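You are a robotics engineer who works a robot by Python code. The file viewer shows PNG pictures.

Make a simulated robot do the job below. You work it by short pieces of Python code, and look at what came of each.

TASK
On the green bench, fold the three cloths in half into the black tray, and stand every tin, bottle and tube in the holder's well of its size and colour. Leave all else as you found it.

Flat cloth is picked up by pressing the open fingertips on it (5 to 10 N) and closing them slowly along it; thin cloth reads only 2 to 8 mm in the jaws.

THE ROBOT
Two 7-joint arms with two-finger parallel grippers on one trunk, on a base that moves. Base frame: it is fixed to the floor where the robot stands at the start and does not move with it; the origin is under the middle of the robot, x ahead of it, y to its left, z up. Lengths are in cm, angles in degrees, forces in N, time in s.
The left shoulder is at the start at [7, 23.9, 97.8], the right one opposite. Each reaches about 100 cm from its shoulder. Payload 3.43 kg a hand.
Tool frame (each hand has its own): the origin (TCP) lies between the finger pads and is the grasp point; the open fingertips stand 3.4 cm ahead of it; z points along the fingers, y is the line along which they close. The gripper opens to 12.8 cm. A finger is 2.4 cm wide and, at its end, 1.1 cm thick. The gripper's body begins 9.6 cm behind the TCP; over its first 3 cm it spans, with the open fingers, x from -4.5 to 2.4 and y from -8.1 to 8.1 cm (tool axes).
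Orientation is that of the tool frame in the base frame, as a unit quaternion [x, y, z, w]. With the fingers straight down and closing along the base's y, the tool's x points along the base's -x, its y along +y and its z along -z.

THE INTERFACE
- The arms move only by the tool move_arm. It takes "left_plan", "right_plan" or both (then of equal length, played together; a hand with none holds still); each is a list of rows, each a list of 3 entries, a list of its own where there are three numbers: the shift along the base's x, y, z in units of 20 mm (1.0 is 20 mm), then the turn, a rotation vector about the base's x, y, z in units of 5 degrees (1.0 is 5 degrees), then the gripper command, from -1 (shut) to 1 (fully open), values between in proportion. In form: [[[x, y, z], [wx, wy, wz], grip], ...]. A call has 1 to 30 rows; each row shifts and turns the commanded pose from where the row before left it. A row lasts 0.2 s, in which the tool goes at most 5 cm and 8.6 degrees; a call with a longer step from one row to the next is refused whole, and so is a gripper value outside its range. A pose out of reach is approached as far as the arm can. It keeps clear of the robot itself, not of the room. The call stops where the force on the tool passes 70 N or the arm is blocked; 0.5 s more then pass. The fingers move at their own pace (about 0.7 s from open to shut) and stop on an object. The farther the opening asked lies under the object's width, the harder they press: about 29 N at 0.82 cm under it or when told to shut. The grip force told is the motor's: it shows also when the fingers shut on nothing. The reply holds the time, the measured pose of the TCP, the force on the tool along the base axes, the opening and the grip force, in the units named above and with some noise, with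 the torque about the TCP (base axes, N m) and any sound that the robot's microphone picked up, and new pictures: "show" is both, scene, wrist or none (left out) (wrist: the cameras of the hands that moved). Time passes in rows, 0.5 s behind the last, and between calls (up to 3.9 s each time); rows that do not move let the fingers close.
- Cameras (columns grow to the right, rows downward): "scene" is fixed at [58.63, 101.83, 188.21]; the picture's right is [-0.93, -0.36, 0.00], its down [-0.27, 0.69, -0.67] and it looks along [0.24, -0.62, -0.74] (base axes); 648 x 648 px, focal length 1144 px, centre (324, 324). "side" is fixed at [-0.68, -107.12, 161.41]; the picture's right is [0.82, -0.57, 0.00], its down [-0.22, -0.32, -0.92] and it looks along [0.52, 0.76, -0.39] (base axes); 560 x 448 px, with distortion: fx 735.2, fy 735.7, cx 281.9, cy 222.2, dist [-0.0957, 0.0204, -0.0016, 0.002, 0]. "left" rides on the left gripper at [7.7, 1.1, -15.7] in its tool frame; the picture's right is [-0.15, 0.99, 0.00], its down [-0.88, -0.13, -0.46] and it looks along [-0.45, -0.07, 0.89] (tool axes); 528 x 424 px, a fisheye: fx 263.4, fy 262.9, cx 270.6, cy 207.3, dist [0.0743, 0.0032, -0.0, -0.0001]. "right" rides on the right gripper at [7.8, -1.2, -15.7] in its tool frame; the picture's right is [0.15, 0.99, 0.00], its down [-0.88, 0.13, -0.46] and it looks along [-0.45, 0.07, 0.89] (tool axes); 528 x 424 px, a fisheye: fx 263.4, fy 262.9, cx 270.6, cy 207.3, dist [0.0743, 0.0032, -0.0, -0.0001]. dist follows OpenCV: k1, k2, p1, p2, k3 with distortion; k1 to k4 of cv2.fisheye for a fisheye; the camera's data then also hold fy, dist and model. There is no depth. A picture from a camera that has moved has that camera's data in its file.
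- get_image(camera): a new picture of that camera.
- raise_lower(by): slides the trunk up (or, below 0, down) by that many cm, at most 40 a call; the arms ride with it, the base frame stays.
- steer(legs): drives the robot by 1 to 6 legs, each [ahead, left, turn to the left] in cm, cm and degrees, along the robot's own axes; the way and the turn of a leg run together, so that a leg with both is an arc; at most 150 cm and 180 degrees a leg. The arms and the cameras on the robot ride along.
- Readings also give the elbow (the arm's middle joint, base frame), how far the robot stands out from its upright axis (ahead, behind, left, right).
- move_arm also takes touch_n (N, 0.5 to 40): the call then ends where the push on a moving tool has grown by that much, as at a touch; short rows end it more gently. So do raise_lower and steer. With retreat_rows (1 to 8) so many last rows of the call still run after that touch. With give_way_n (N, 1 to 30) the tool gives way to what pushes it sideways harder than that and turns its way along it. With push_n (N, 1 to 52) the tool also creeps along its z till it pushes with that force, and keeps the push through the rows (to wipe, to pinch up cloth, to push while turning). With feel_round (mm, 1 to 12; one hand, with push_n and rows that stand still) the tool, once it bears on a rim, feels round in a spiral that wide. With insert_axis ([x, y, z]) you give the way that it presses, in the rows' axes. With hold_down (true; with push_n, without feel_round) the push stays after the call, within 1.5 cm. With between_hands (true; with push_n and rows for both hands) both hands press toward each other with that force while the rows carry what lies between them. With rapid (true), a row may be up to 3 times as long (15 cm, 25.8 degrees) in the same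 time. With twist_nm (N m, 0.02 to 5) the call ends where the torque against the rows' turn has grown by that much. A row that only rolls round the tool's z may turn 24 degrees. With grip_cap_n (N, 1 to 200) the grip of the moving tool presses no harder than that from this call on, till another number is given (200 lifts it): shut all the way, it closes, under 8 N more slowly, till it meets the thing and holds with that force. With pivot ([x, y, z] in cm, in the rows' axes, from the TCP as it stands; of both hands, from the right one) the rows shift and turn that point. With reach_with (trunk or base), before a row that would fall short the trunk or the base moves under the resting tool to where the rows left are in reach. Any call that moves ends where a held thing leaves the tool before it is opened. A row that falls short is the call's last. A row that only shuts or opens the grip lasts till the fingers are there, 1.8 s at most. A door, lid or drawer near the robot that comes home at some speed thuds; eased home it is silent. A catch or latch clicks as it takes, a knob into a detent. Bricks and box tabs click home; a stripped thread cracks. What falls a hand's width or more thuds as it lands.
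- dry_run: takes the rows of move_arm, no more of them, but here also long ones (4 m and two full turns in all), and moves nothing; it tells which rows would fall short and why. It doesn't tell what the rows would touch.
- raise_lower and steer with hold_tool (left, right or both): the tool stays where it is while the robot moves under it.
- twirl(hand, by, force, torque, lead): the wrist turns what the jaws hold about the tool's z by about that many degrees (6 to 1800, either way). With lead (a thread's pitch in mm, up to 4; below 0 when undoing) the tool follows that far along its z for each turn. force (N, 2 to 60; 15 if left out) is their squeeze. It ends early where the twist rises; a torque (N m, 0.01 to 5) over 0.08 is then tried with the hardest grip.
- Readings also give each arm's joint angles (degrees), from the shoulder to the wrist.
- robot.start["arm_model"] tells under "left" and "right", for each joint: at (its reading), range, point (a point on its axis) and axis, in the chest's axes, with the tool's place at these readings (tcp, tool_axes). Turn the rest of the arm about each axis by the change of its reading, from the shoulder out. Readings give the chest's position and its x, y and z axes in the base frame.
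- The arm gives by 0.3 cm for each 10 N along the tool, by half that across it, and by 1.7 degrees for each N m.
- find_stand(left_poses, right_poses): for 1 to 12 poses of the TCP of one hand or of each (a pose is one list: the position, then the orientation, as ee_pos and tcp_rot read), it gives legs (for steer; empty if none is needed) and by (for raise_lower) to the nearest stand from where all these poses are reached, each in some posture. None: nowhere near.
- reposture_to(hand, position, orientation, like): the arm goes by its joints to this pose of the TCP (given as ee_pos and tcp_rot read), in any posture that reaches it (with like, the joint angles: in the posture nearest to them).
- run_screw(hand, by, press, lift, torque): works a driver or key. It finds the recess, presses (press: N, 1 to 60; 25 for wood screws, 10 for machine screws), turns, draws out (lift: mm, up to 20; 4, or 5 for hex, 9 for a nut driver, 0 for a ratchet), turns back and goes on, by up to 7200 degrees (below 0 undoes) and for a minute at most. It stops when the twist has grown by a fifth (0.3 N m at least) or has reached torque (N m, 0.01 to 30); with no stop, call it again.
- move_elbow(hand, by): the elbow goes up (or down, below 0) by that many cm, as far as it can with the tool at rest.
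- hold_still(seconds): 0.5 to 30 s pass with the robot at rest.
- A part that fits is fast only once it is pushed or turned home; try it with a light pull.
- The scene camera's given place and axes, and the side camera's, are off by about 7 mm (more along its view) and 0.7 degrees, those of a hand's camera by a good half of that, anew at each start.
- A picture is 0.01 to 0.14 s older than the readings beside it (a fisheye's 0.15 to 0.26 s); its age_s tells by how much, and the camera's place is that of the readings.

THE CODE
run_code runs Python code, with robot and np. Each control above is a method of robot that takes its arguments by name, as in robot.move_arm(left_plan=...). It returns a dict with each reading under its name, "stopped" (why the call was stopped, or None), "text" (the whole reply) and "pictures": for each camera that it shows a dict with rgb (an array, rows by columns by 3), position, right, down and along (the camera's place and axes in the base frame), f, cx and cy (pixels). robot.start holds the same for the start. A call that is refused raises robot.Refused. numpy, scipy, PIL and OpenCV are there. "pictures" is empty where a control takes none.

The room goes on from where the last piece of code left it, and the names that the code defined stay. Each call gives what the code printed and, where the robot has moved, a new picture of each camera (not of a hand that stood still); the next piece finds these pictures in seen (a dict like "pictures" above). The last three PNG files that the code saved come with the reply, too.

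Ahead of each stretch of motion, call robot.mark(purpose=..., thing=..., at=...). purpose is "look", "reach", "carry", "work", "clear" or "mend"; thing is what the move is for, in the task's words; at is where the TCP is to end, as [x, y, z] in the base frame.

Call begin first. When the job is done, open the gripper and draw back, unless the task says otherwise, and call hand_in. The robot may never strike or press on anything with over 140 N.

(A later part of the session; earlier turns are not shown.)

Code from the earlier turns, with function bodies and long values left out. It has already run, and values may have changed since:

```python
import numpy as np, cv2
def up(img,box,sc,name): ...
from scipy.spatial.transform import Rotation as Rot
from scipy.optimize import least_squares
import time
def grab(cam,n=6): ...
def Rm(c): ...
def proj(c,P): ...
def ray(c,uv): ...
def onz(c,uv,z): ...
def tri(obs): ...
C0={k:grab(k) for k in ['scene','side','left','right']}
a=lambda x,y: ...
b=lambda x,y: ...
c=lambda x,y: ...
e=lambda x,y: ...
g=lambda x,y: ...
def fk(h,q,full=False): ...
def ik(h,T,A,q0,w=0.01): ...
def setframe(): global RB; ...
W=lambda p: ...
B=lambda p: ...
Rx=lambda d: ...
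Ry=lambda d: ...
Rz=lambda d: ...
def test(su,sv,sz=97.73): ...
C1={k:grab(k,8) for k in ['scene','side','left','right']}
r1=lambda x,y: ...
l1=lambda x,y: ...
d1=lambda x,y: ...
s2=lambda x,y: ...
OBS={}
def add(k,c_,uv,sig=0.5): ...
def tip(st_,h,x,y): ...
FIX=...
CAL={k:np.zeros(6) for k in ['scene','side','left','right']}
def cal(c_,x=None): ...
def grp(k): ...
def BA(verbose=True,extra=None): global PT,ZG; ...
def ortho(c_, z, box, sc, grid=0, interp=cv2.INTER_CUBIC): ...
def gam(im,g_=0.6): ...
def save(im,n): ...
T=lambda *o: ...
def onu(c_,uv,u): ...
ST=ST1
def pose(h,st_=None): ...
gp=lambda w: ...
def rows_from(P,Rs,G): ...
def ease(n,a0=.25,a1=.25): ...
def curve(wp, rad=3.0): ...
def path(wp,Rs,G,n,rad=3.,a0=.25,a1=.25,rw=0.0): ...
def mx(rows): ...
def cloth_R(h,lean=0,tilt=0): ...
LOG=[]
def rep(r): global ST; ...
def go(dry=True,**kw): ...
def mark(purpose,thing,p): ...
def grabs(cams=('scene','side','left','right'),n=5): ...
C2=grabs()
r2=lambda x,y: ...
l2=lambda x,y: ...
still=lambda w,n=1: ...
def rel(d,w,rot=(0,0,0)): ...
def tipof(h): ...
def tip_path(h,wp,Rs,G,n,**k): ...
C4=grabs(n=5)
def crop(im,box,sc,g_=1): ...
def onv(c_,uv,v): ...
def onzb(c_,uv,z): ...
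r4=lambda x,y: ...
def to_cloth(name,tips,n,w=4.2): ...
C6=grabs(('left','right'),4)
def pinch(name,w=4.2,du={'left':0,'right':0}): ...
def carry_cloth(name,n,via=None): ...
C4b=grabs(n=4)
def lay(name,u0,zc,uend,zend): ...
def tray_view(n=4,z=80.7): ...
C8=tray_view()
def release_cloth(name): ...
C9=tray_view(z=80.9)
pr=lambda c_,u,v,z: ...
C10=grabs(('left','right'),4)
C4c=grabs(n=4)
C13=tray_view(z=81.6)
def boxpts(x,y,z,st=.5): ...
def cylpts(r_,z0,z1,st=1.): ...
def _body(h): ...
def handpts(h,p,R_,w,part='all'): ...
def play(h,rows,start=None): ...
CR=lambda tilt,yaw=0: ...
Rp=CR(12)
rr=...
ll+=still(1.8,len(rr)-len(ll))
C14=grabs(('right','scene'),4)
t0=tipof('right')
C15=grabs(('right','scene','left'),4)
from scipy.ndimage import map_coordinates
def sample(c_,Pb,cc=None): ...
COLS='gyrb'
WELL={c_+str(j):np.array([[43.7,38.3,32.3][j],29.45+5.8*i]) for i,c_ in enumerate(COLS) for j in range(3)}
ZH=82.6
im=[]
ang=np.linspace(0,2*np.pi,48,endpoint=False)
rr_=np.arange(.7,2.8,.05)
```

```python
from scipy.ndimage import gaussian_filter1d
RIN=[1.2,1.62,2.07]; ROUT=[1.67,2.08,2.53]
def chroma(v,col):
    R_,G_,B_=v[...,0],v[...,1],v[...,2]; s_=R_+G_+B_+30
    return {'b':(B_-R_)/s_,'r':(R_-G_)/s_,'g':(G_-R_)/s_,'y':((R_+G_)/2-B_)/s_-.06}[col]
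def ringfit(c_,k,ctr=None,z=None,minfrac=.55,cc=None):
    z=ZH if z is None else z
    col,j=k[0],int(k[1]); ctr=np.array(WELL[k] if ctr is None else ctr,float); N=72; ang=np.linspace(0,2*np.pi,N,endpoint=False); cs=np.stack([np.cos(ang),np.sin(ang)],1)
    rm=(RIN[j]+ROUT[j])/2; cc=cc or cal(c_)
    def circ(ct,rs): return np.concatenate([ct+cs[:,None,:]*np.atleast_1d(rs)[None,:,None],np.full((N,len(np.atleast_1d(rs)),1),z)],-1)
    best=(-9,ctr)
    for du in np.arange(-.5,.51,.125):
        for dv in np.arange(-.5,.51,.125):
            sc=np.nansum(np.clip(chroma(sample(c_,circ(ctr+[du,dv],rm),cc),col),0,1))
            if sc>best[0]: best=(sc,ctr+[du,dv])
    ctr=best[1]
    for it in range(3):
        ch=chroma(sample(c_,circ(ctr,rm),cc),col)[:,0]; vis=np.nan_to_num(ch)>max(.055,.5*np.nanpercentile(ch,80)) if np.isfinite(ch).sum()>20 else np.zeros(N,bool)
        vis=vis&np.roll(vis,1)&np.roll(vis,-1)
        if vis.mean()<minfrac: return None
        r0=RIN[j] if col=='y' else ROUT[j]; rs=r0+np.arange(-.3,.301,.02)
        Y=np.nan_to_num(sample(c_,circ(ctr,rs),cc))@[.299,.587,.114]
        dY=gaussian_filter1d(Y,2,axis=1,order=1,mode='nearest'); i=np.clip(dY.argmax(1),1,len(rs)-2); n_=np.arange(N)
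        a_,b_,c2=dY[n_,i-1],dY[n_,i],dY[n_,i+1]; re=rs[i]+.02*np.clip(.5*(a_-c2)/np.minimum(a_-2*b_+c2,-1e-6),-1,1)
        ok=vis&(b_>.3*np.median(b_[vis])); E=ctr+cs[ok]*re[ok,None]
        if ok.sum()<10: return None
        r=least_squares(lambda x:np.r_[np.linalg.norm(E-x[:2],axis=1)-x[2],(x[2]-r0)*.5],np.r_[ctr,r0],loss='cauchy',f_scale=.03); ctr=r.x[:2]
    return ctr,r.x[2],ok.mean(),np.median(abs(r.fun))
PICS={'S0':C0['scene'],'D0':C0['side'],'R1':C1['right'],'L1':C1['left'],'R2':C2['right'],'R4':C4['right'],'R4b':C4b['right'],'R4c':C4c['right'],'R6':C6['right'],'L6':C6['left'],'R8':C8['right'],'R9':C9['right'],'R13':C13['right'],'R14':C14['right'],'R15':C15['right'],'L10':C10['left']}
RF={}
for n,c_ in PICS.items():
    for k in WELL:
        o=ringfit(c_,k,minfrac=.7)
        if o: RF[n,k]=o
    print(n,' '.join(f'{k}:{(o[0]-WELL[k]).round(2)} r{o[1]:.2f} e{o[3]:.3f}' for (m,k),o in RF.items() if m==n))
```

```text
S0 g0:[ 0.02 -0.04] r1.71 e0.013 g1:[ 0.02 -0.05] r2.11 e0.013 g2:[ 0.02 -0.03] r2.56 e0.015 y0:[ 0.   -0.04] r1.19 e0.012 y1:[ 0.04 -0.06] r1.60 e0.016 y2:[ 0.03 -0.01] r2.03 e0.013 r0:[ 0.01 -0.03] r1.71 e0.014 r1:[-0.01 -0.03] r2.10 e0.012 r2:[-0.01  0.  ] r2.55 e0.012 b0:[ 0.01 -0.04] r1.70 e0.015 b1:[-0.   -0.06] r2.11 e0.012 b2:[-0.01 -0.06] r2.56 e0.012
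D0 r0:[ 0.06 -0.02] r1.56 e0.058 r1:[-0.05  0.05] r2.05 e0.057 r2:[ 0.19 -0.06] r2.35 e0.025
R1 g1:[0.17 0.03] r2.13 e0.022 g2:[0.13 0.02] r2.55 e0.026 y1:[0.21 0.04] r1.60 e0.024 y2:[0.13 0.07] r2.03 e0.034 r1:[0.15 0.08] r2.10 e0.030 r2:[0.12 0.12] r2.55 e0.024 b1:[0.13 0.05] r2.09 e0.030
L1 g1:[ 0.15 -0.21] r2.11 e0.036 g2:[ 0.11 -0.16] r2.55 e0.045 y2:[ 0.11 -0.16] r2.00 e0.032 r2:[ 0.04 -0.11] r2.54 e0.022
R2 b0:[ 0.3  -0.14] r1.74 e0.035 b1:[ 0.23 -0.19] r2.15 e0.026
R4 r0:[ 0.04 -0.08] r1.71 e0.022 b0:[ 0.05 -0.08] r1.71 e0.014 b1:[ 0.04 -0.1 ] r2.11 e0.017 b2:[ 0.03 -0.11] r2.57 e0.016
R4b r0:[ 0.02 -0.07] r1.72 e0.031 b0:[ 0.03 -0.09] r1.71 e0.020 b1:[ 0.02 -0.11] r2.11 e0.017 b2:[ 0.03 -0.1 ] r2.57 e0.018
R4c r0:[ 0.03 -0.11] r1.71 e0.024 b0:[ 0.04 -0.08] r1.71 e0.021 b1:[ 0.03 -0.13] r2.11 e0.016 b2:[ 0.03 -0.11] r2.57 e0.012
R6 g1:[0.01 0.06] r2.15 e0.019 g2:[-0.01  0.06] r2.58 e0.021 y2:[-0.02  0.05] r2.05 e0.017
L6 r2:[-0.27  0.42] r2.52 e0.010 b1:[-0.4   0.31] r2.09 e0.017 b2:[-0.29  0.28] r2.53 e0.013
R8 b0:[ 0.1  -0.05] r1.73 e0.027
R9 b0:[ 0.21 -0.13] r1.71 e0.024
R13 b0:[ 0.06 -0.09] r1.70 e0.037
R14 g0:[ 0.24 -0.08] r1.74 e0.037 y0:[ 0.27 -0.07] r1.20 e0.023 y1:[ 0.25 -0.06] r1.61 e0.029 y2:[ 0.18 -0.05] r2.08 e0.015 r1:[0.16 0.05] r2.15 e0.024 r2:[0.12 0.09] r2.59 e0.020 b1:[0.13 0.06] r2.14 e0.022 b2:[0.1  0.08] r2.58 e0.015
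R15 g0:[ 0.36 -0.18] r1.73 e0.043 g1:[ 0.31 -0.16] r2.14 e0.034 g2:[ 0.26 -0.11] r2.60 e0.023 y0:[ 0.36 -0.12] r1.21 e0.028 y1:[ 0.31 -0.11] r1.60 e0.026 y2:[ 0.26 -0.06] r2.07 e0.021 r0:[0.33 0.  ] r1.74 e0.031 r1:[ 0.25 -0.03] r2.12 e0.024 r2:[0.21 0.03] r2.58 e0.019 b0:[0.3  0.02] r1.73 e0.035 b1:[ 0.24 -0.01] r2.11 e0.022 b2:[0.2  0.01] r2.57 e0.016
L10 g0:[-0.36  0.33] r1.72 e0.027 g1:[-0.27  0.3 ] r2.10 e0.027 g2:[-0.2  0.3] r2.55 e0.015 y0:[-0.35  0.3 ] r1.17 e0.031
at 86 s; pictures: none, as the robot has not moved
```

```python
for k in list(OBS):
    if k[0]=='w': OBS[k]=[o for o in OBS[k] if o[0]['name']=='side']
for (n,k),o in RF.items():
    if n=='D0': continue
    add('w'+k,PICS[n],proj(cal(PICS[n]),W([*o[0],ZH]))[0],0.15 if o[2]>.85 else .3)
from scipy.sparse import lil_matrix
PERT={}
def BA2(verbose=False,sp=.05,sr=.06):
    global PT,ZG,ZH,GRID
    keys=[k for k in OBS if len(OBS[k])>1]; cams=list(CAL); G=sorted({grp(k) for k in keys}-{None})
    P0=np.array([PT[k] if k in PT else tri([(cal(c_),uv) for c_,uv,_ in OBS[k]])[0] for k in keys])
    byc={}
    for i,k in enumerate(keys):
        for c_,uv,sg in OBS[k]: t_=byc.setdefault(id(c_),[c_,[],[],[]]); t_[1].append(i); t_[2].append(uv); t_[3].append(sg)
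    ims=[i for i,t_ in byc.items() if t_[0]['name'] in('left','right')]
    g0=np.array([43.75,38.35,32.35,29.45,5.8,0.])
    n1=24+len(G); n2=n1+6; n3=n2+6*len(ims)
    x0=np.r_[np.concatenate([CAL[k] for k in cams]),[np.mean([P0[i,2] for i,k in enumerate(keys) if grp(k)==g_]) for g_ in G],g0,np.zeros(6*len(ims)),P0.ravel()]
    wi=[(i,COLS.index(k[1]),int(k[2])) for i,k in enumerate(keys) if k[0]=='w']
    def gridpt(g_,ci,j):
        q=np.array([g_[j]-38,g_[3]+g_[4]*ci-38]); return Rz(g_[5])[:2,:2]@q+38
    cache={}
    def f(x):
        cx={k:x[6*i:6*i+6] for i,k in enumerate(cams)}; z=x[24:n1]; g_=x[n1:n2]; pe=x[n2:n3].reshape(-1,6); P=x[n3:].reshape(-1,3); r=[]
        for id_,(c_,I,U,Sg) in byc.items():
            xx=cx[c_['name']]+(pe[ims.index(id_)] if id_ in ims else 0); key=(xx.tobytes(),P[I].tobytes())
            if cache.get(id_,(None,))[0]!=key: cache[id_]=(key,((proj(cal(c_,xx),P[I])-np.array(U))/np.array(Sg)[:,None]).ravel())
            r.append(cache[id_][1])
        key=cx['side'].tobytes()
        if cache.get('fix',(None,))[0]!=key: cache['fix']=(key,np.concatenate([(proj(cal(c_,cx[c_['name']]),Q)[0]-uv)/sg for c_,Q,uv,sg in FIX]))
        r.append(cache['fix'][1])
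        for k in cams: r.append(cx[k]/(np.array([.5,.5,.9,.5,.5,.5])*(1 if k in('scene','side') else .55)))
        r.append((pe/np.array([sp]*3+[sr]*3)).ravel())
        r.append([(P[i,2]-z[G.index(grp(k))])/(0.01 if grp(k)=='holder' else 0.05) for i,k in enumerate(keys) if grp(k)])
        Pb=B(P); Rg=Rz(g_[5])[:2,:2]
        r.append(np.concatenate([(Pb[i,:2]-(Rg@np.array([g_[j]-38,g_[3]+g_[4]*ci-38])+38))/.01 for i,ci,j in wi]))
        r.append([(z[G.index('cloth')]-80.08)/.08])
        return np.concatenate(r)
    r=least_squares(f,x0,loss='soft_l1',f_scale=2,max_nfev=25); x=r.x
    for i,k in enumerate(cams): CAL[k]=x[6*i:6*i+6]
    ZG=dict(zip(G,x[24:n1])); PT=dict(zip(keys,x[n3:].reshape(-1,3))); GRID=x[n1:n2]; ZH=ZG['holder']
    for ci,c_ in enumerate(COLS):
        for j in range(3): WELL[c_+str(j)]=gridpt(GRID,ci,j)
    sd=np.sqrt(np.diag(np.linalg.inv(r.jac.T@r.jac)))
    print('rms',np.sqrt(np.mean(r.fun**2)))
    for i,k in enumerate(cams): print(k,CAL[k],sd[6*i:6*i+6])
    print({k:round(float(v),2) for k,v in ZG.items()},sd[24:n1]); print('grid',GRID,sd[n1:n2])
    nm={id(v):k for k,v in PICS.items()}
    for i,id_ in enumerate(ims):
        PERT[id_]=x[n2+6*i:n2+6*i+6]
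        if verbose: print(nm.get(id_,byc[id_][0]['name']),len(byc[id_][1]),PERT[id_],'res',np.sqrt(np.mean(cache[id_][1]**2)).round(2))
t=time.time(); BA2(True); print(time.time()-t)
for k in PT:
    if len(k)==2: print(k,B(PT[k]))
```

```text
rms 0.5153226732025861
scene [-0.05  0.09  0.83 -0.18 -0.43  0.27] [0.22 0.23 0.15 0.1  0.09 0.07]
side [ 0.05  0.13 -0.07  0.33  0.21  0.11] [0.3  0.29 0.28 0.09 0.09 0.08]
left [ 0.41  0.05 -0.59 -0.08  0.07 -0.34] [0.06 0.07 0.07 0.1  0.09 0.07]
right [-0.    0.33 -0.51 -0.37 -0.05 -0.24] [0.04 0.05 0.06 0.07 0.05 0.05]
{'B': 88.3, 'N': 84.56, 'T': 88.81, 'cloth': 80.13, 'holder': 82.68} [0.09 0.09 0.09 0.06 0.07]
grid [43.76 38.36 32.35 29.57  5.8   0.06] [0.04 0.04 0.03 0.04 0.01 0.06]
R1 23 [ 0.06  0.02  0.06  0.01 -0.03  0.02] res 0.59
L1 15 [ 0.07  0.04  0.09 -0.   -0.19  0.03] res 0.64
R14 8 [-0.02 -0.    0.    0.   -0.01 -0.04] res 0.55
R15 12 [ 0.02 -0.05  0.01 -0.04 -0.04 -0.05] res 0.38
L10 4 [-0.04 -0.06 -0.04 -0.02  0.06 -0.04] res 0.23
R6 3 [-0.    0.02 -0.01  0.01  0.   -0.02] res 0.32
R4 6 [-0.01  0.01 -0.03  0.02  0.01 -0.  ] res 0.38
R4b 4 [ 0.    0.01 -0.04  0.01  0.    0.01] res 0.35
R4c 4 [-0.01  0.01 -0.02  0.    0.01  0.01] res 0.36
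L6 3 [-0.02 -0.02 -0.09 -0.01  0.06 -0.02] res 0.43
R2 8 [-0.01 -0.04  0.04 -0.04  0.04  0.05] res 0.82
R8 1 [ 0.01  0.03 -0.01  0.02 -0.01 -0.  ] res 0.14
R9 1 [-0.05 -0.01  0.01 -0.01  0.05  0.  ] res 0.28
R13 1 [ 0.  0. -0.  0. -0. -0.] res 0.02
left 4 [-0.    0.01  0.01  0.02  0.01  0.01] res 0.26
right 3 [ 0.01 -0.01 -0.01 -0.01 -0.02  0.01] res 0.59
left 2 [ 0.02  0.02  0.03  0.01 -0.01  0.01] res 0.5
3.8538334369659424
gB [44.12  3.43 88.3 ]
rB [30.57  9.37 88.3 ]
yB [36.97 15.58 88.3 ]
bB [44.27 21.7  88.3 ]
gT [38.89  9.47 88.8 ]
rT [43.63 15.86 88.81]
yT [27.69 22.43 88.82]
bT [28.36  1.99 88.8 ]
gN [30.8  15.86 84.57]
rN [38.05 21.9  84.56]
yN [44.04 10.16 84.55]
bN [35.61  2.95 84.55]
at 86 s; pictures: none, as the robot has not moved
```

```python
ZB=80.05
OBJ={k:B(PT[k])[:2] for k in PT if len(k)==2 and k[1] in 'TBN'}
PROF={'T':[(0,1.0),(7.0,1.0),(7.0,1.02),(8.75,1.02)],'B':[(0,1.42),(5.2,1.42),(6.1,.85),(7.5,.85),(8.3,.3)],'N':[(0,1.85),(3.3,1.85),(4.5,1.85)]}
def draw_obj(im,c_,box,sc,k,base=None,axR=None,col=(0,255,255),cc=None):
    base=np.r_[OBJ[k],ZB] if base is None else base; a_=np.linspace(0,2*np.pi,60); axR=np.eye(3) if axR is None else axR
    for z,r_ in PROF[k[1]]:
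        P=base+np.stack([r_*np.cos(a_),r_*np.sin(a_),np.full(60,z)],1)@axR.T
        q=(proj(cc or cal(c_),W(P))-box[:2])*sc-.5
        for p in q[::2]: cv2.circle(im,(int(round(p[0])),int(round(p[1]))),0,col,-1); im[np.clip(int(round(p[1])),0,im.shape[0]-2):,:][:2,np.clip(int(round(p[0])),0,im.shape[1]-2):][:,:2]=col
def overlay(c_,box,sc,keys=None,g_=.8):
    im=crop(c_['rgb'],box,sc,g_).copy()
    for k in (keys or OBJ): draw_obj(im,c_,np.array(box),sc,k)
    return im
save(overlay(C0['scene'],(65,200,265,390),6),'a.png')
save(np.hstack([overlay(C10['right'],(410,30,528,290),5,['bT','bN','rB','gN']),overlay(C10['left'],(0,10,130,270),5,['yT','gN','rB','rN','yB'])]),'b.png')
```

```text
at 86 s; pictures: a.png, b.png
```

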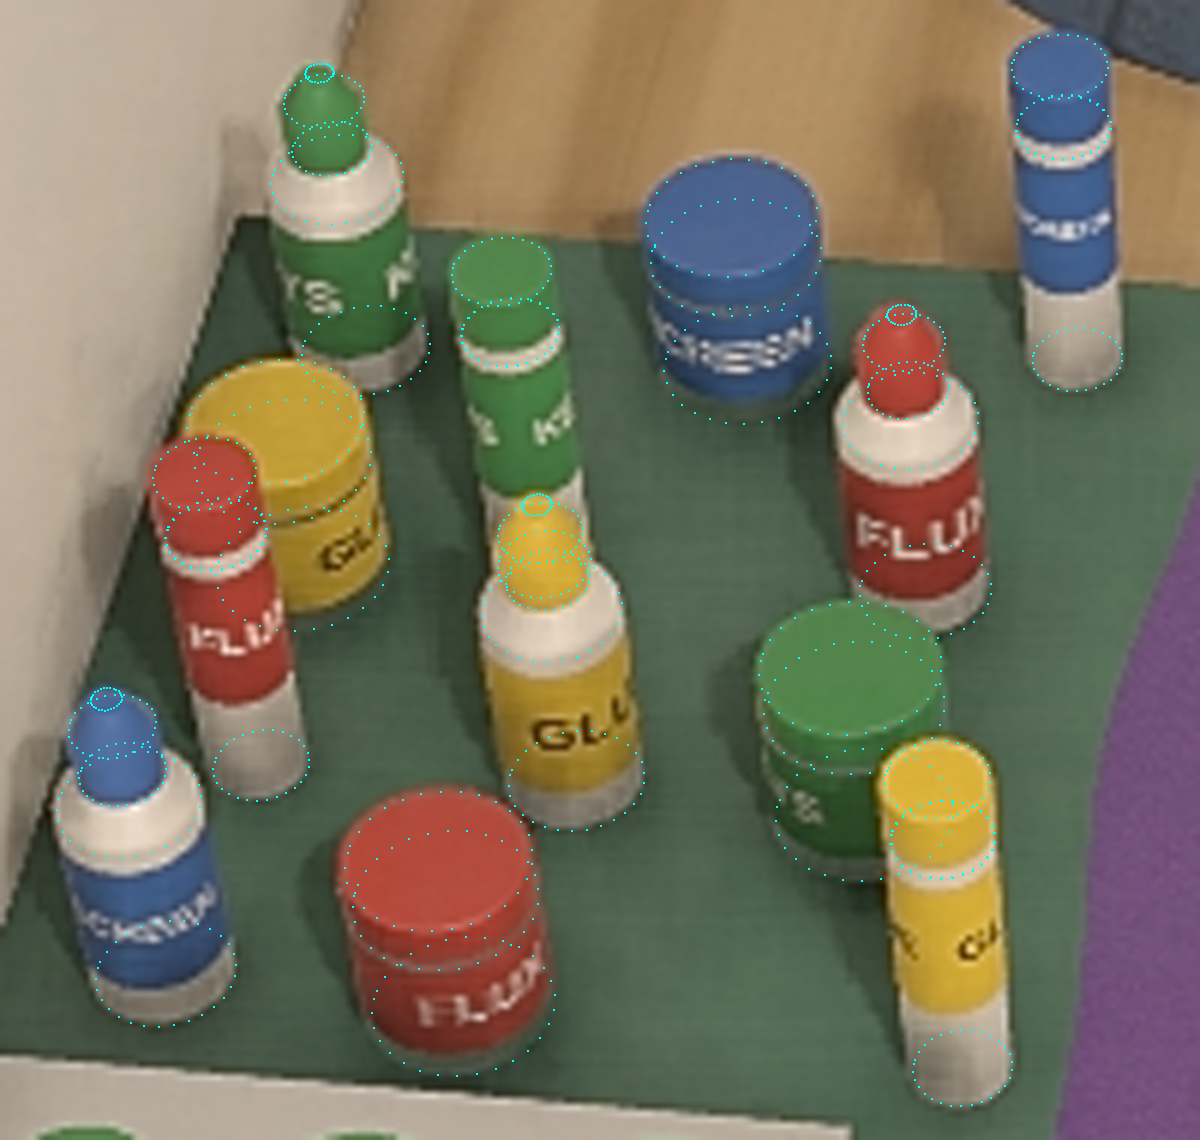

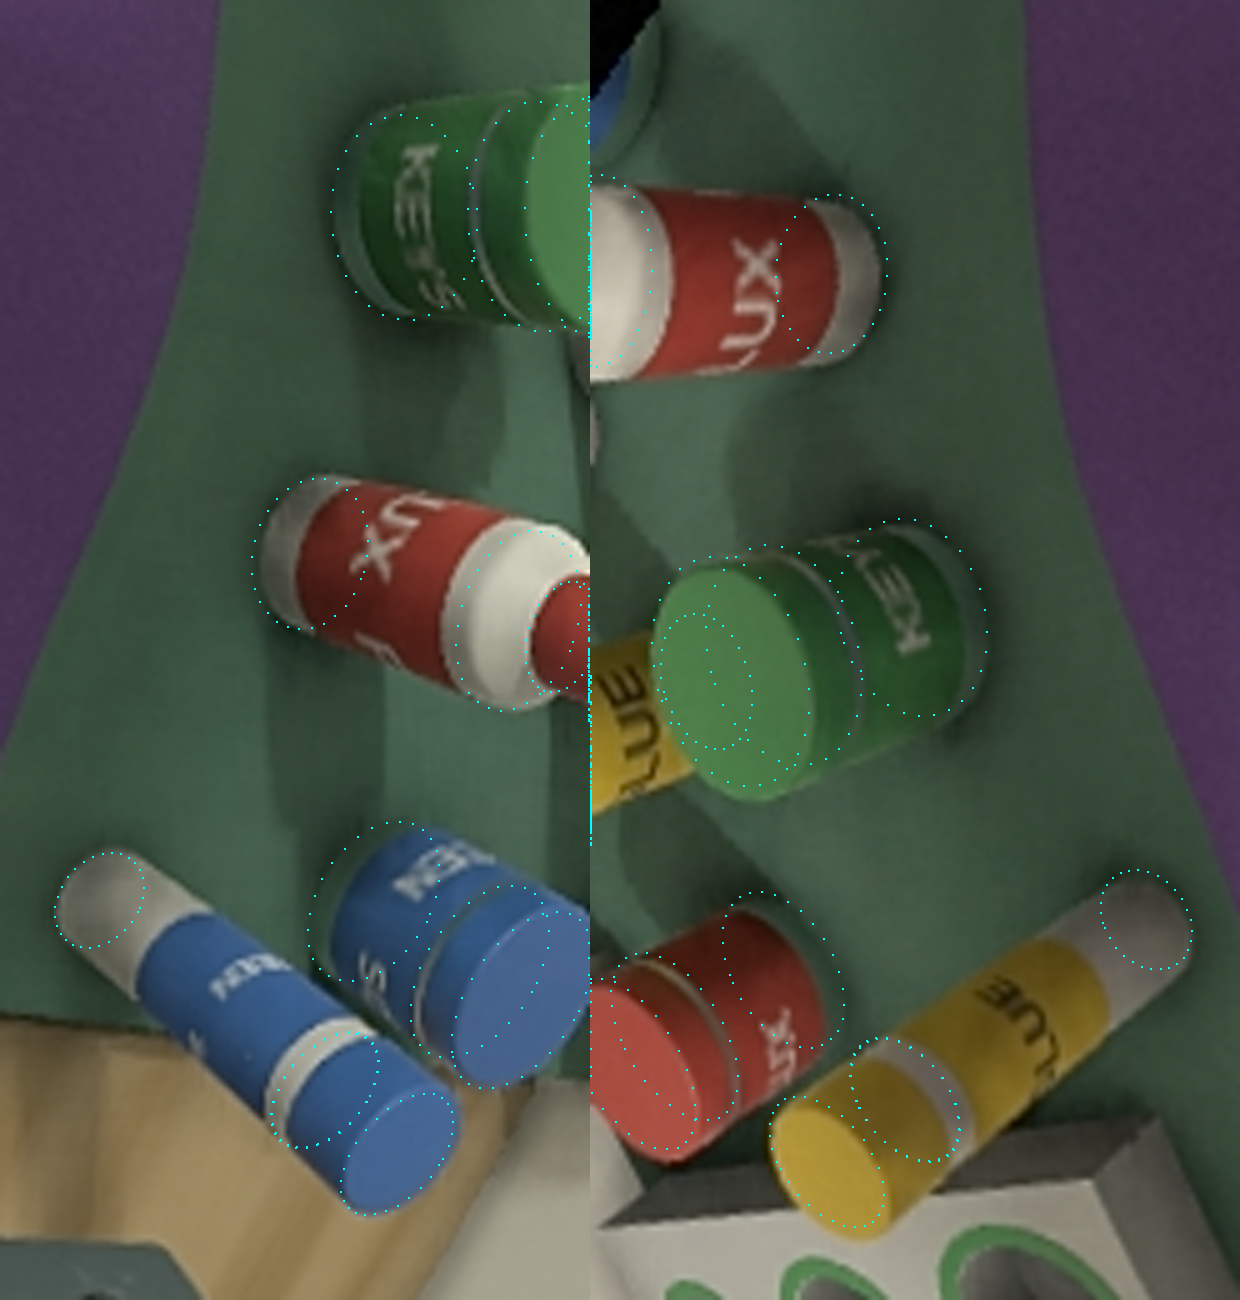

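```python
RC=CR(14)
DIM={'T':dict(r=1.02,h=8.75,tip=5.55,top=8.75,w=3.6,j='0',name='tube'),'B':dict(r=1.42,h=8.3,tip=3.05,top=5.2,w=4.2,j='1',name='bottle'),'N':dict(r=1.86,h=4.5,tip=3.0,top=4.5,w=5.0,j='2',name='tin')}
CN={'g':'green','y':'yellow','r':'red','b':'blue'}
nm_=lambda k:CN[k[0]]+' '+DIM[k[1]]['name']
POS={k:np.r_[OBJ[k],ZB] for k in OBJ}
def cyls(k,p):
    d=DIM[k[1]]
    return [(p,d['r'],d['h'])] if k[1]!='B' else [(p,1.42,5.9),(p,.87,8.3)]
def dbox(P,lo,hi): return np.linalg.norm(np.maximum(np.maximum(np.array(lo)-P,P-np.array(hi)),0),axis=-1)
def dists(P,skip=()):
    o={}
    for k,p in POS.items():
        if k in skip: continue
        o[k]=np.min([np.hypot(np.maximum(np.linalg.norm(P[...,:2]-q[:2],axis=-1)-r_,0),np.maximum(P[...,2]-q[2]-h_,0)) for q,r_,h_ in cyls(k,p)],0).min(-1)
    o['holder']=dbox(P,(29.1,26.2,70),(46.4,50.3,82.7)).min(-1); o['tray']=dbox(P,(28.5,50.7,70),(46,81.3,83.5)).min(-1); o['wall']=(47.9-P[...,0]).min(-1)
    return o
_fc=np.vstack([boxpts((-1.2,1.2),(0,1.1),(.6,3.4),1.2),boxpts((-1.3,1.3),(0,1.8),(-4,.6),1.4)])
def fingers(w): f1=_fc+[0,w/2,-3.4]; return np.vstack([f1,f1*[1,-1,1]])@RC.T
def grasp_off(k):
    d=DIM[k[1]]; return np.array([np.tan(np.radians(14))*(d['top']-d['tip'])/2,0,d['tip']])
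def heldpts(k):
    d=DIM[k[1]]; return cylpts(d['r'],0,d['tip'],1.0)-grasp_off(k)
def resample(wp,rad,step=.8):
    P,_=curve(wp,rad); Ls=np.r_[0,np.cumsum(np.linalg.norm(np.diff(P,axis=0),axis=1)+1e-9)]; q=np.linspace(0,Ls[-1],int(Ls[-1]/step)+2)
    return np.stack([np.interp(q,Ls,P[:,j]) for j in range(3)],1),Ls[-1]
def search(t0,t1,cloud,skip=(),m=1.5,zmin=None,r0s=(2.5,4,6),r1s=(2.5,4,6),v0=.6,v1=.8):
    t0,t1=np.array(t0),np.array(t1); d=(t1-t0)[:2]; Ld=np.linalg.norm(d); nrm=np.array([-d[1],d[0]])/Ld
    def ends(t):
        Pv=t+np.outer(np.arange(0,12,.5),[0,0,1]); return {k:v.min() for k,v in dists(Pv[:,None,:]+cloud[None],skip).items()}
    e0,e1=ends(t0),ends(t1); cands=[]
    zmin=zmin or max(t0[2],t1[2])+2.5
    for zc in np.arange(zmin,zmin+10,1.):
        for fr,off in [(.5,0)]+[(f_,o_) for f_ in(.3,.5,.7) for o_ in(-7,-4.5,-2.5,2.5,4.5,7)]:
            for r0 in r0s:
                for r1 in r1s:
                    wp=[t0,np.r_[t0[:2],zc]]+([np.r_[t0[:2]+d*fr+nrm*off,zc]] if off else [])+[np.r_[t1[:2],zc],t1]
                    ra,rb=min(r0,zc-t0[2]-v0),min(r1,zc-t1[2]-v1)
                    if ra<r0-1.5 or rb<r1-1.5: continue
                    rad=[ra]+([12] if off else [])+[rb]
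                    Ln=sum(np.linalg.norm(np.diff(wp,axis=0),axis=1))-.38*(ra+rb)+3/ra+3/rb+(2.5 if off else 0)
                    cands.append((Ln,wp,rad))
    cands.sort(key=lambda c_:c_[0])
    for Ln,wp,rad in cands:
        P,Ln=resample(wp,rad); D_=dists(P[:,None,:]+cloud[None],skip)
        h0=np.linalg.norm(P[:,:2]-t0[:2],axis=1); h1=np.linalg.norm(P[:,:2]-t1[:2],axis=1); ok=True
        for k,v in D_.items():
            need=np.minimum(m,np.minimum(min(e0[k],m)*.85+.4*h0,min(e1[k],m)*.85+.4*h1))
            if (v<need-1e-6).any(): ok=False;break
        if ok: return wp,rad,Ln,{k:round(float(v.min()),2) for k,v in D_.items() if v.min()<2}
    raise RuntimeError('no path')
def nrows(Ln,v=2.3): return int(np.clip(np.ceil(Ln/v)+2,8,28))
def plan_reach(k,w0=None):
    t0=tipof('right'); t1=POS[k]+grasp_off(k); w=DIM[k[1]]['w']; w0=w0 or w
    wp,rad,Ln,cl=search(t0,t1,np.vstack([fingers(w),fingers(w0)]) if abs(w0-w)>.05 else fingers(w),v1=2)
    print('reach',k,np.round(wp,1).tolist(),np.round(rad,1),round(Ln,1),cl)
    return wp,rad,Ln
t=time.time()
t0=tipof('right'); k='yT'; t1=POS[k]+grasp_off(k)
wp=[t0,np.r_[t1[:2],92.5],t1]
P,Ln=resample(wp,[5]); D_=dists(P[:,None,:]+fingers(3.6)[None]); print(t1,Ln,{k:round(float(v.min()),2) for k,v in D_.items() if v.min()<3})
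for k in POS:
    d=DIM[k[1]]; tp=POS[k]+grasp_off(k); H=handpts('right',tp-RC[:,2]*3.4,RC,d['w'])
    print(k,{a_:round(float(v),2) for a_,v in dists(H).items() if v<2.2})
print(time.time()-t)
```

```text
[28.09 22.43 85.6 ] 42.68135367614289 {'yT': 0.73, 'gN': 2.52}
gB {'gB': 0.68, 'yN': 1.58}
rB {'rB': 0.68, 'gN': 1.43}
yB {'yB': 0.68, 'gT': 1.43, 'rN': 1.26}
bB {'bB': 0.68, 'rT': 0.91, 'holder': 1.31, 'wall': 2.14}
gT {'yB': 1.66, 'gT': 0.78}
rT {'bB': 1.38, 'rT': 0.78, 'yN': 1.35}
yT {'yT': 0.78}
bT {'bT': 0.78}
gN {'rB': 0.77, 'yT': 1.32, 'gN': 0.64}
rN {'yB': 0.61, 'rN': 0.64, 'holder': 0.7}
yN {'gB': 1.01, 'gT': 2.07, 'rT': 0.39, 'yN': 0.64}
bN {'bN': 0.64}
0.056179046630859375
at 86 s; pictures: none, as the robot has not moved
```

```python
def safe(rows,h='right'):
    pl_=play(h,rows); o=min(dists(handpts(h,*a_,part='body'))['wall'] for a_ in pl_)
    assert o>1.5,o
k='yT'; t1=POS[k]+grasp_off(k)
rows=tip_path('right',[np.r_[t1[:2],92.8],t1],[RC,RC],[6,3.6,3.6],18,rad=5,a1=.4); safe(rows); print(mx(rows))
mark('reach',nm_(k),t1-RC[:,2]*3.4)
r=go(right_plan=rows)
def look(keys,n=3,name='a.png',box=(120,90,420,290),sc=4):
    c_=grab('right',n); c_['name']='right'
    im=crop(c_['rgb'],box,sc,.8).copy()
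    for k in keys: draw_obj(im,c_,np.array(box),sc,k,base=POS[k])
    save(im,name); return c_
print('target',t1); cg=look(['yT','gN','rN','yB','bB'])
```

```text
(np.float64(3.02), np.float64(0.28))
t 89.7 stopped None
left tcp [ 10.06  81.   101.42] tip [10.06 81.02 98.02] z [ 0.    0.01 -1.  ] F [ 0.02 -0.32  0.  ] gap 1.79 gf 0.1 q [136.9, 66.8, -100.6, 116.4, -58.6, 110.7, -36.0]
right tcp [27.25 22.41 88.87] tip [28.09 22.42 85.58] z [ 0.25  0.   -0.97] F [-0.1   0.03  0.8 ] gap 3.71 gf 0.0 q [119.7, 41.0, -107.0, 113.2, -82.2, 79.1, -109.9]
  > right joints allow a turn about the tool's z of: [290.0, -60.0]
target [28.09 22.43 85.6 ]
at 90 s; pictures: scene, right, side, a.png
```

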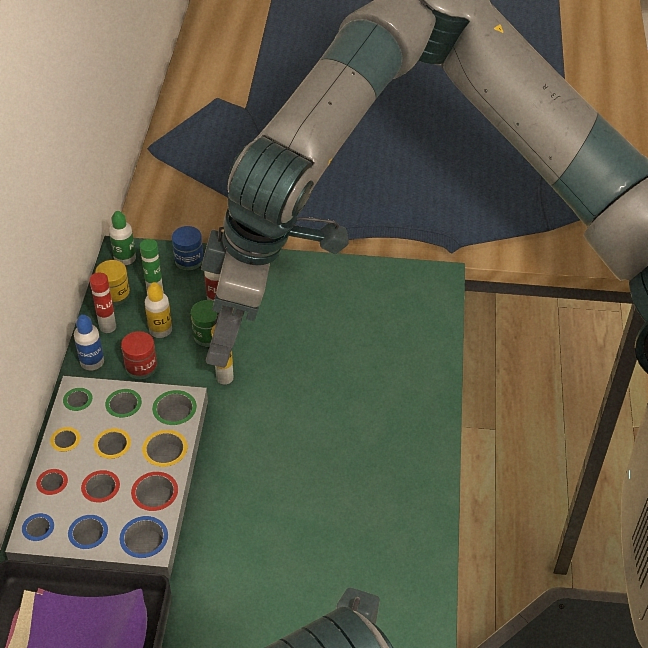

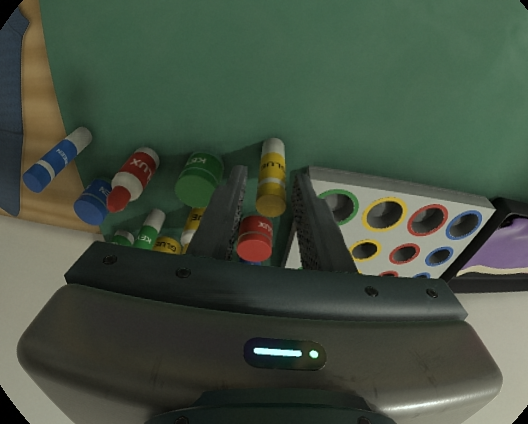

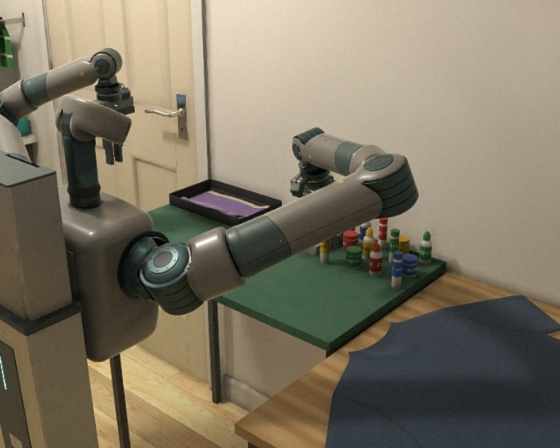

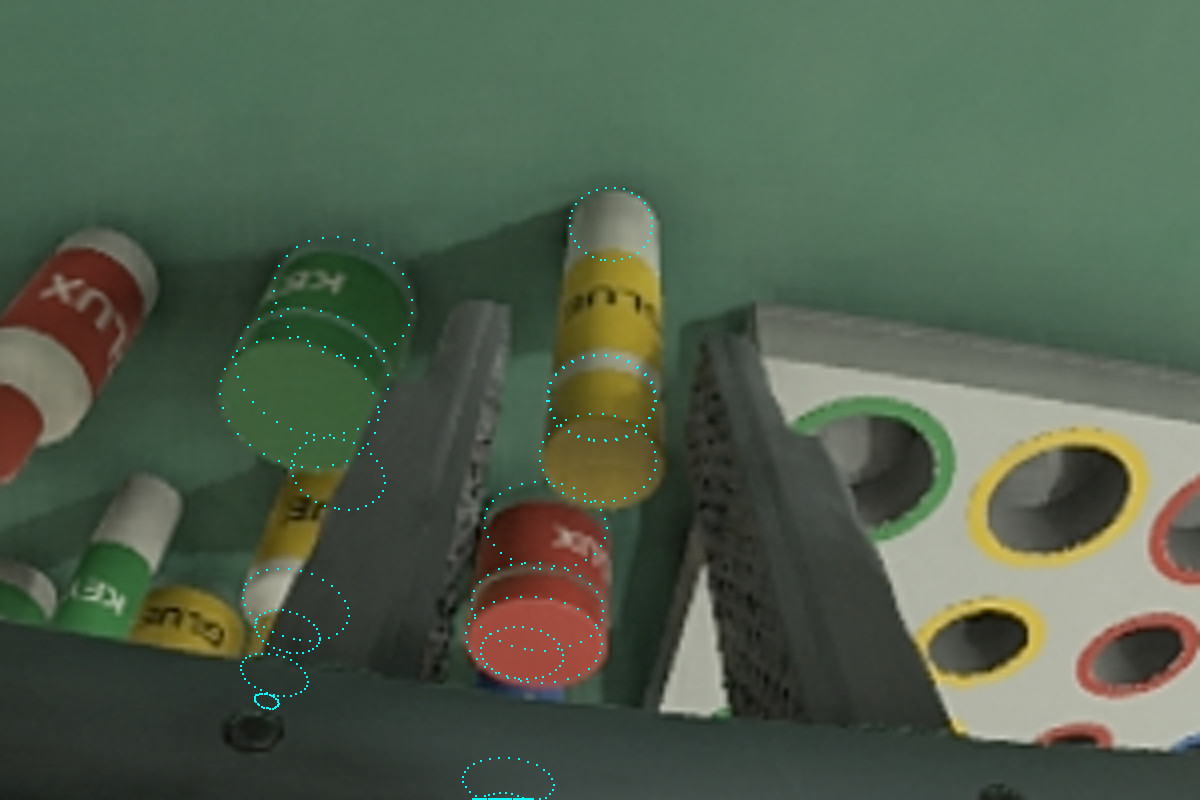

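```python
HELD={}
def grip(k):
    mark('reach',nm_(k),pose('right')[0])
    r=robot.move_arm(right_plan=still(0,1),grip_cap_n=15,show='none')
    global ST
    ST=r; LOG.append(r); print('grip',k,'t',r['time_s'],'gap',r['right_finger_gap'],'gf',r['right_grip_force'],'F',np.array(r['right_ft_force'])@RB,r['stopped'])
    assert abs(r['right_finger_gap']-2*DIM[k[1]]['r'])<.4, 'bad grip'
    p,R_=pose('right'); o=R_.T@(POS[k]-p); ax=R_.T@[0,0,1]; print('  offset in tool',o,'axis',ax)
    o[1]=0; ax[1]=0; HELD.update(k=k,o=o,ax=ax/np.linalg.norm(ax))
def held_base(): p,R_=pose('right'); return p+R_@HELD['o'],R_@HELD['ax']
ZPRE=83.4
def carry(k):
    t0=tipof('right'); wk=k[0]+DIM[k[1]]['j']; b1=np.r_[WELL[wk],ZPRE]; t1=b1-RC@HELD['o']+RC[:,2]*3.4
    wp,rad,Ln,cl=search(t0,t1,np.vstack([fingers(2*DIM[k[1]]['r']),heldpts(k)]),skip=(k,),m=1.3,zmin=t1[2]+1.6,r1s=(1.2,2.5,4),v0=1,v1=.4)
    print('carry',k,np.round(wp,1).tolist(),np.round(rad,1),round(Ln,1),cl)
    rows=tip_path('right',wp[1:],[RC]*(len(wp)-1),[0]*len(wp),nrows(Ln,2.1),rad=rad,a0=.3,a1=.4); safe(rows); print(mx(rows),len(rows))
    mark('carry',nm_(k),t1-RC[:,2]*3.4)
    r=go(right_plan=rows,show='none')
def look_held(name='a.png',box=(200,100,350,230),sc=7,n=3):
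    k=HELD['k']; wk=k[0]+DIM[k[1]]['j']
    c_=grab('right',n); c_['name']='right'; im=crop(c_['rgb'],box,sc,.8).copy(); b_,ax=held_base()
    axR=Rot.align_vectors([ax],[[0,0,1]])[0].as_matrix(); draw_obj(im,c_,np.array(box),sc,k,base=b_,axR=axR)
    a_=np.linspace(0,2*np.pi,50)
    for r_ in(RIN[int(wk[1])],ROUT[int(wk[1])]):
        for p in (proj(cal(c_),W(np.stack([WELL[wk][0]+r_*np.cos(a_),WELL[wk][1]+r_*np.sin(a_),np.full(50,ZH)],1)))-box[:2])*sc: cv2.circle(im,(int(p[0]),int(p[1])),1,(255,0,255),-1)
    save(im,name); res=[]
    for w_ in WELL:
        if np.linalg.norm(WELL[w_]-WELL[wk])<13:
            o=ringfit(c_,w_,minfrac=.6)
            if o and o[3]<.04: res.append(o[0]-WELL[w_]); print('  ring',w_,(o[0]-WELL[w_]).round(2),round(o[2],2))
    print('base',b_,'axis',ax,'well',WELL[wk],'miss',b_[:2]-WELL[wk]); return c_
POS['yT'][:2]+=[.04,.06]
grip('yT'); carry('yT'); ch=look_held()
```

```text
grip yT t 91.1 gap 2.1 gf 14.3 F [-0.15 -0.17  0.8 ] None
  offset in tool [1.71 0.12 8.72] axis [-0.25 -0.   -0.97]
carry yT [[28.1, 22.4, 85.6], [28.1, 22.4, 91.6], [44.1, 35.4, 91.6], [44.1, 35.4, 89.0]] [4.9 2.2] 26.5 {'holder': 0.72}
(np.float64(2.28), np.float64(0.11)) 15
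t 94.6 stopped None
left tcp [ 10.05  81.02 101.43] tip [10.05 81.04 98.03] z [ 0.    0.01 -1.  ] F [ 0.17 -0.15 -0.1 ] gap 1.79 gf 0.0 q [137.0, 66.8, -100.5, 116.5, -58.5, 110.7, -35.9]
right tcp [43.31 35.4  92.24] tip [44.14 35.41 88.94] z [ 0.24  0.   -0.97] F [0.  0.  0.7] gap 2.08 gf 14.0 q [112.8, 14.7, -103.4, 69.8, -78.2, 82.4, -126.8]
  > right joints allow a turn about the tool's z of: [310.0, -40.0]
  ring g0 [ 0.07 -0.03] 1.0
  ring g1 [ 0.08 -0.03] 1.0
  ring g2 [ 0.09 -0.02] 0.62
  ring y0 [ 0.1  -0.03] 0.58
  ring y1 [ 0.08 -0.03] 1.0
  ring y2 [0.09 0.01] 0.76
  ring r0 [ 0.08 -0.05] 1.0
  ring r1 [ 0.08 -0.04] 1.0
  ring r2 [ 0.09 -0.02] 1.0
  ring b0 [ 0.07 -0.06] 1.0
  ring b1 [ 0.08 -0.05] 1.0
base [43.78 35.41 83.37] axis [ 0. -0.  1.] well [43.76 35.38] miss [0.02 0.03]
at 95 s; pictures: scene, right, side, a.png
```

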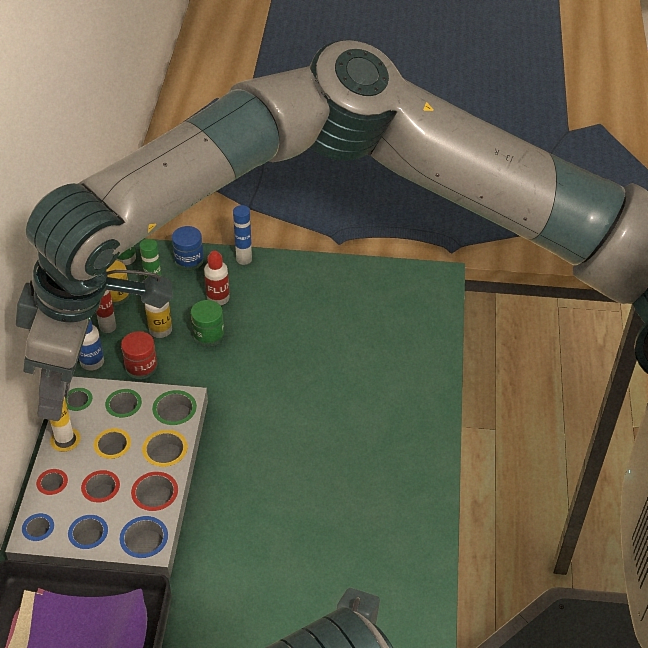

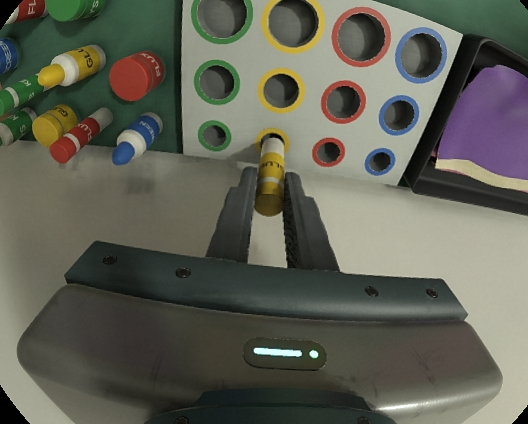

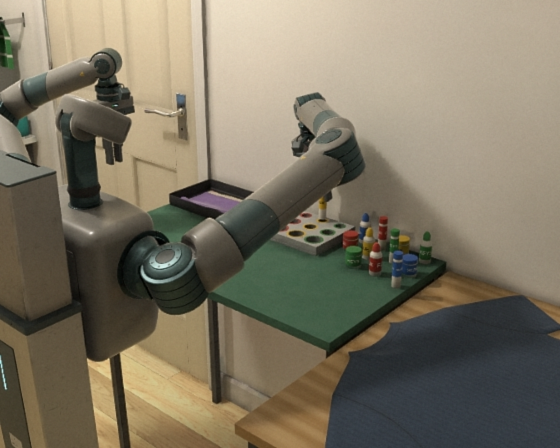

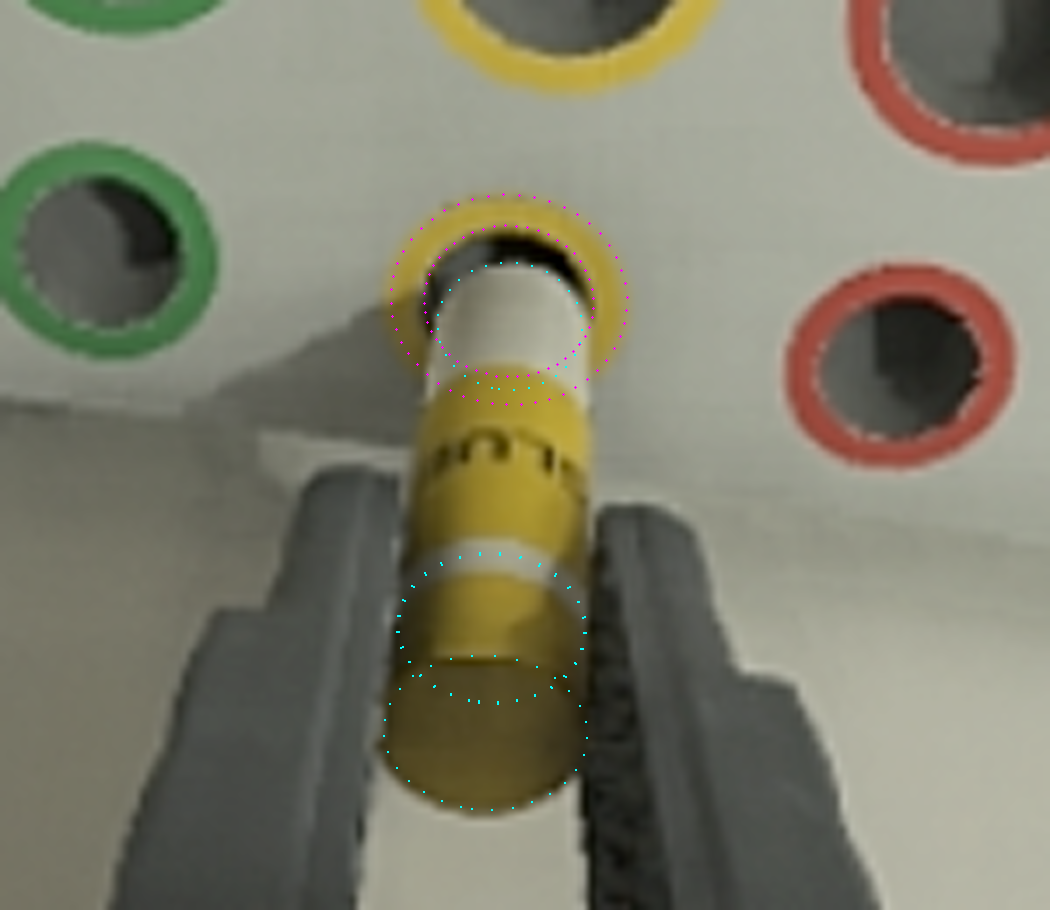

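```python
WOFF=np.array([.07,-.04])
def insert(zend=79.95,off=None,touch=4):
    k=HELD['k']; wk=k[0]+DIM[k[1]]['j']; b_,ax=held_base(); d=np.r_[WELL[wk]+(WOFF if off is None else off)-b_[:2],0]; dz=zend-b_[2]
    n=int(np.ceil(-dz/.5)); rows=[rel([0,0,dz/n]+(d if i==0 else 0*d),0) for i in range(n)]
    mark('carry',nm_(k),pose('right')[0]+d+[0,0,dz])
    r=go(dry=False,right_plan=rows,touch_n=touch,show='none'); b_,ax=held_base(); print('base now',b_,'well',WELL[wk])
insert()
ch=look_held()
```

```text
t 96.7 stopped stopped in row 7 (right hand): the force on the tool changed by as much as was asked; the commanded pose now lies on the row's line, as far along as the tool got
left tcp [ 10.06  81.03 101.41] tip [10.06 81.05 98.01] z [ 0.    0.01 -1.  ] F [-0.1   0.03  0.2 ] gap 1.79 gf 0.0 q [137.0, 66.8, -100.5, 116.4, -58.5, 110.7, -35.9]
right tcp [43.38 35.34 89.49] tip [44.21 35.34 86.19] z [ 0.24  0.   -0.97] F [-0.04  0.22  1.1 ] gap 2.08 gf 13.9 q [111.5, 15.1, -105.1, 71.6, -79.0, 79.7, -125.6]
  > right joints allow a turn about the tool's z of: [310.0, -40.0]
  > stopped in row 7 (right hand): the force on the tool changed by as much as was asked; the commanded pose now lies on the row's line, as far along as the tool got
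base now [43.85 35.34 80.62] well [43.76 35.38]
  ring g0 [ 0.02 -0.  ] 0.99
  ring g1 [0.04 0.  ] 1.0
  ring y0 [ 0.01 -0.02] 0.74
  ring y1 [ 0.03 -0.  ] 1.0
  ring y2 [0.05 0.02] 0.71
  ring r0 [ 0.02 -0.03] 1.0
  ring r1 [ 0.02 -0.02] 1.0
  ring r2 [ 0.04 -0.01] 1.0
  ring b0 [ 0.01 -0.05] 1.0
  ring b1 [ 0.02 -0.05] 1.0
base [43.85 35.34 80.62] axis [ 0. -0.  1.] well [43.76 35.38] miss [ 0.09 -0.04]
at 97 s; pictures: scene, right, side, a.png
```

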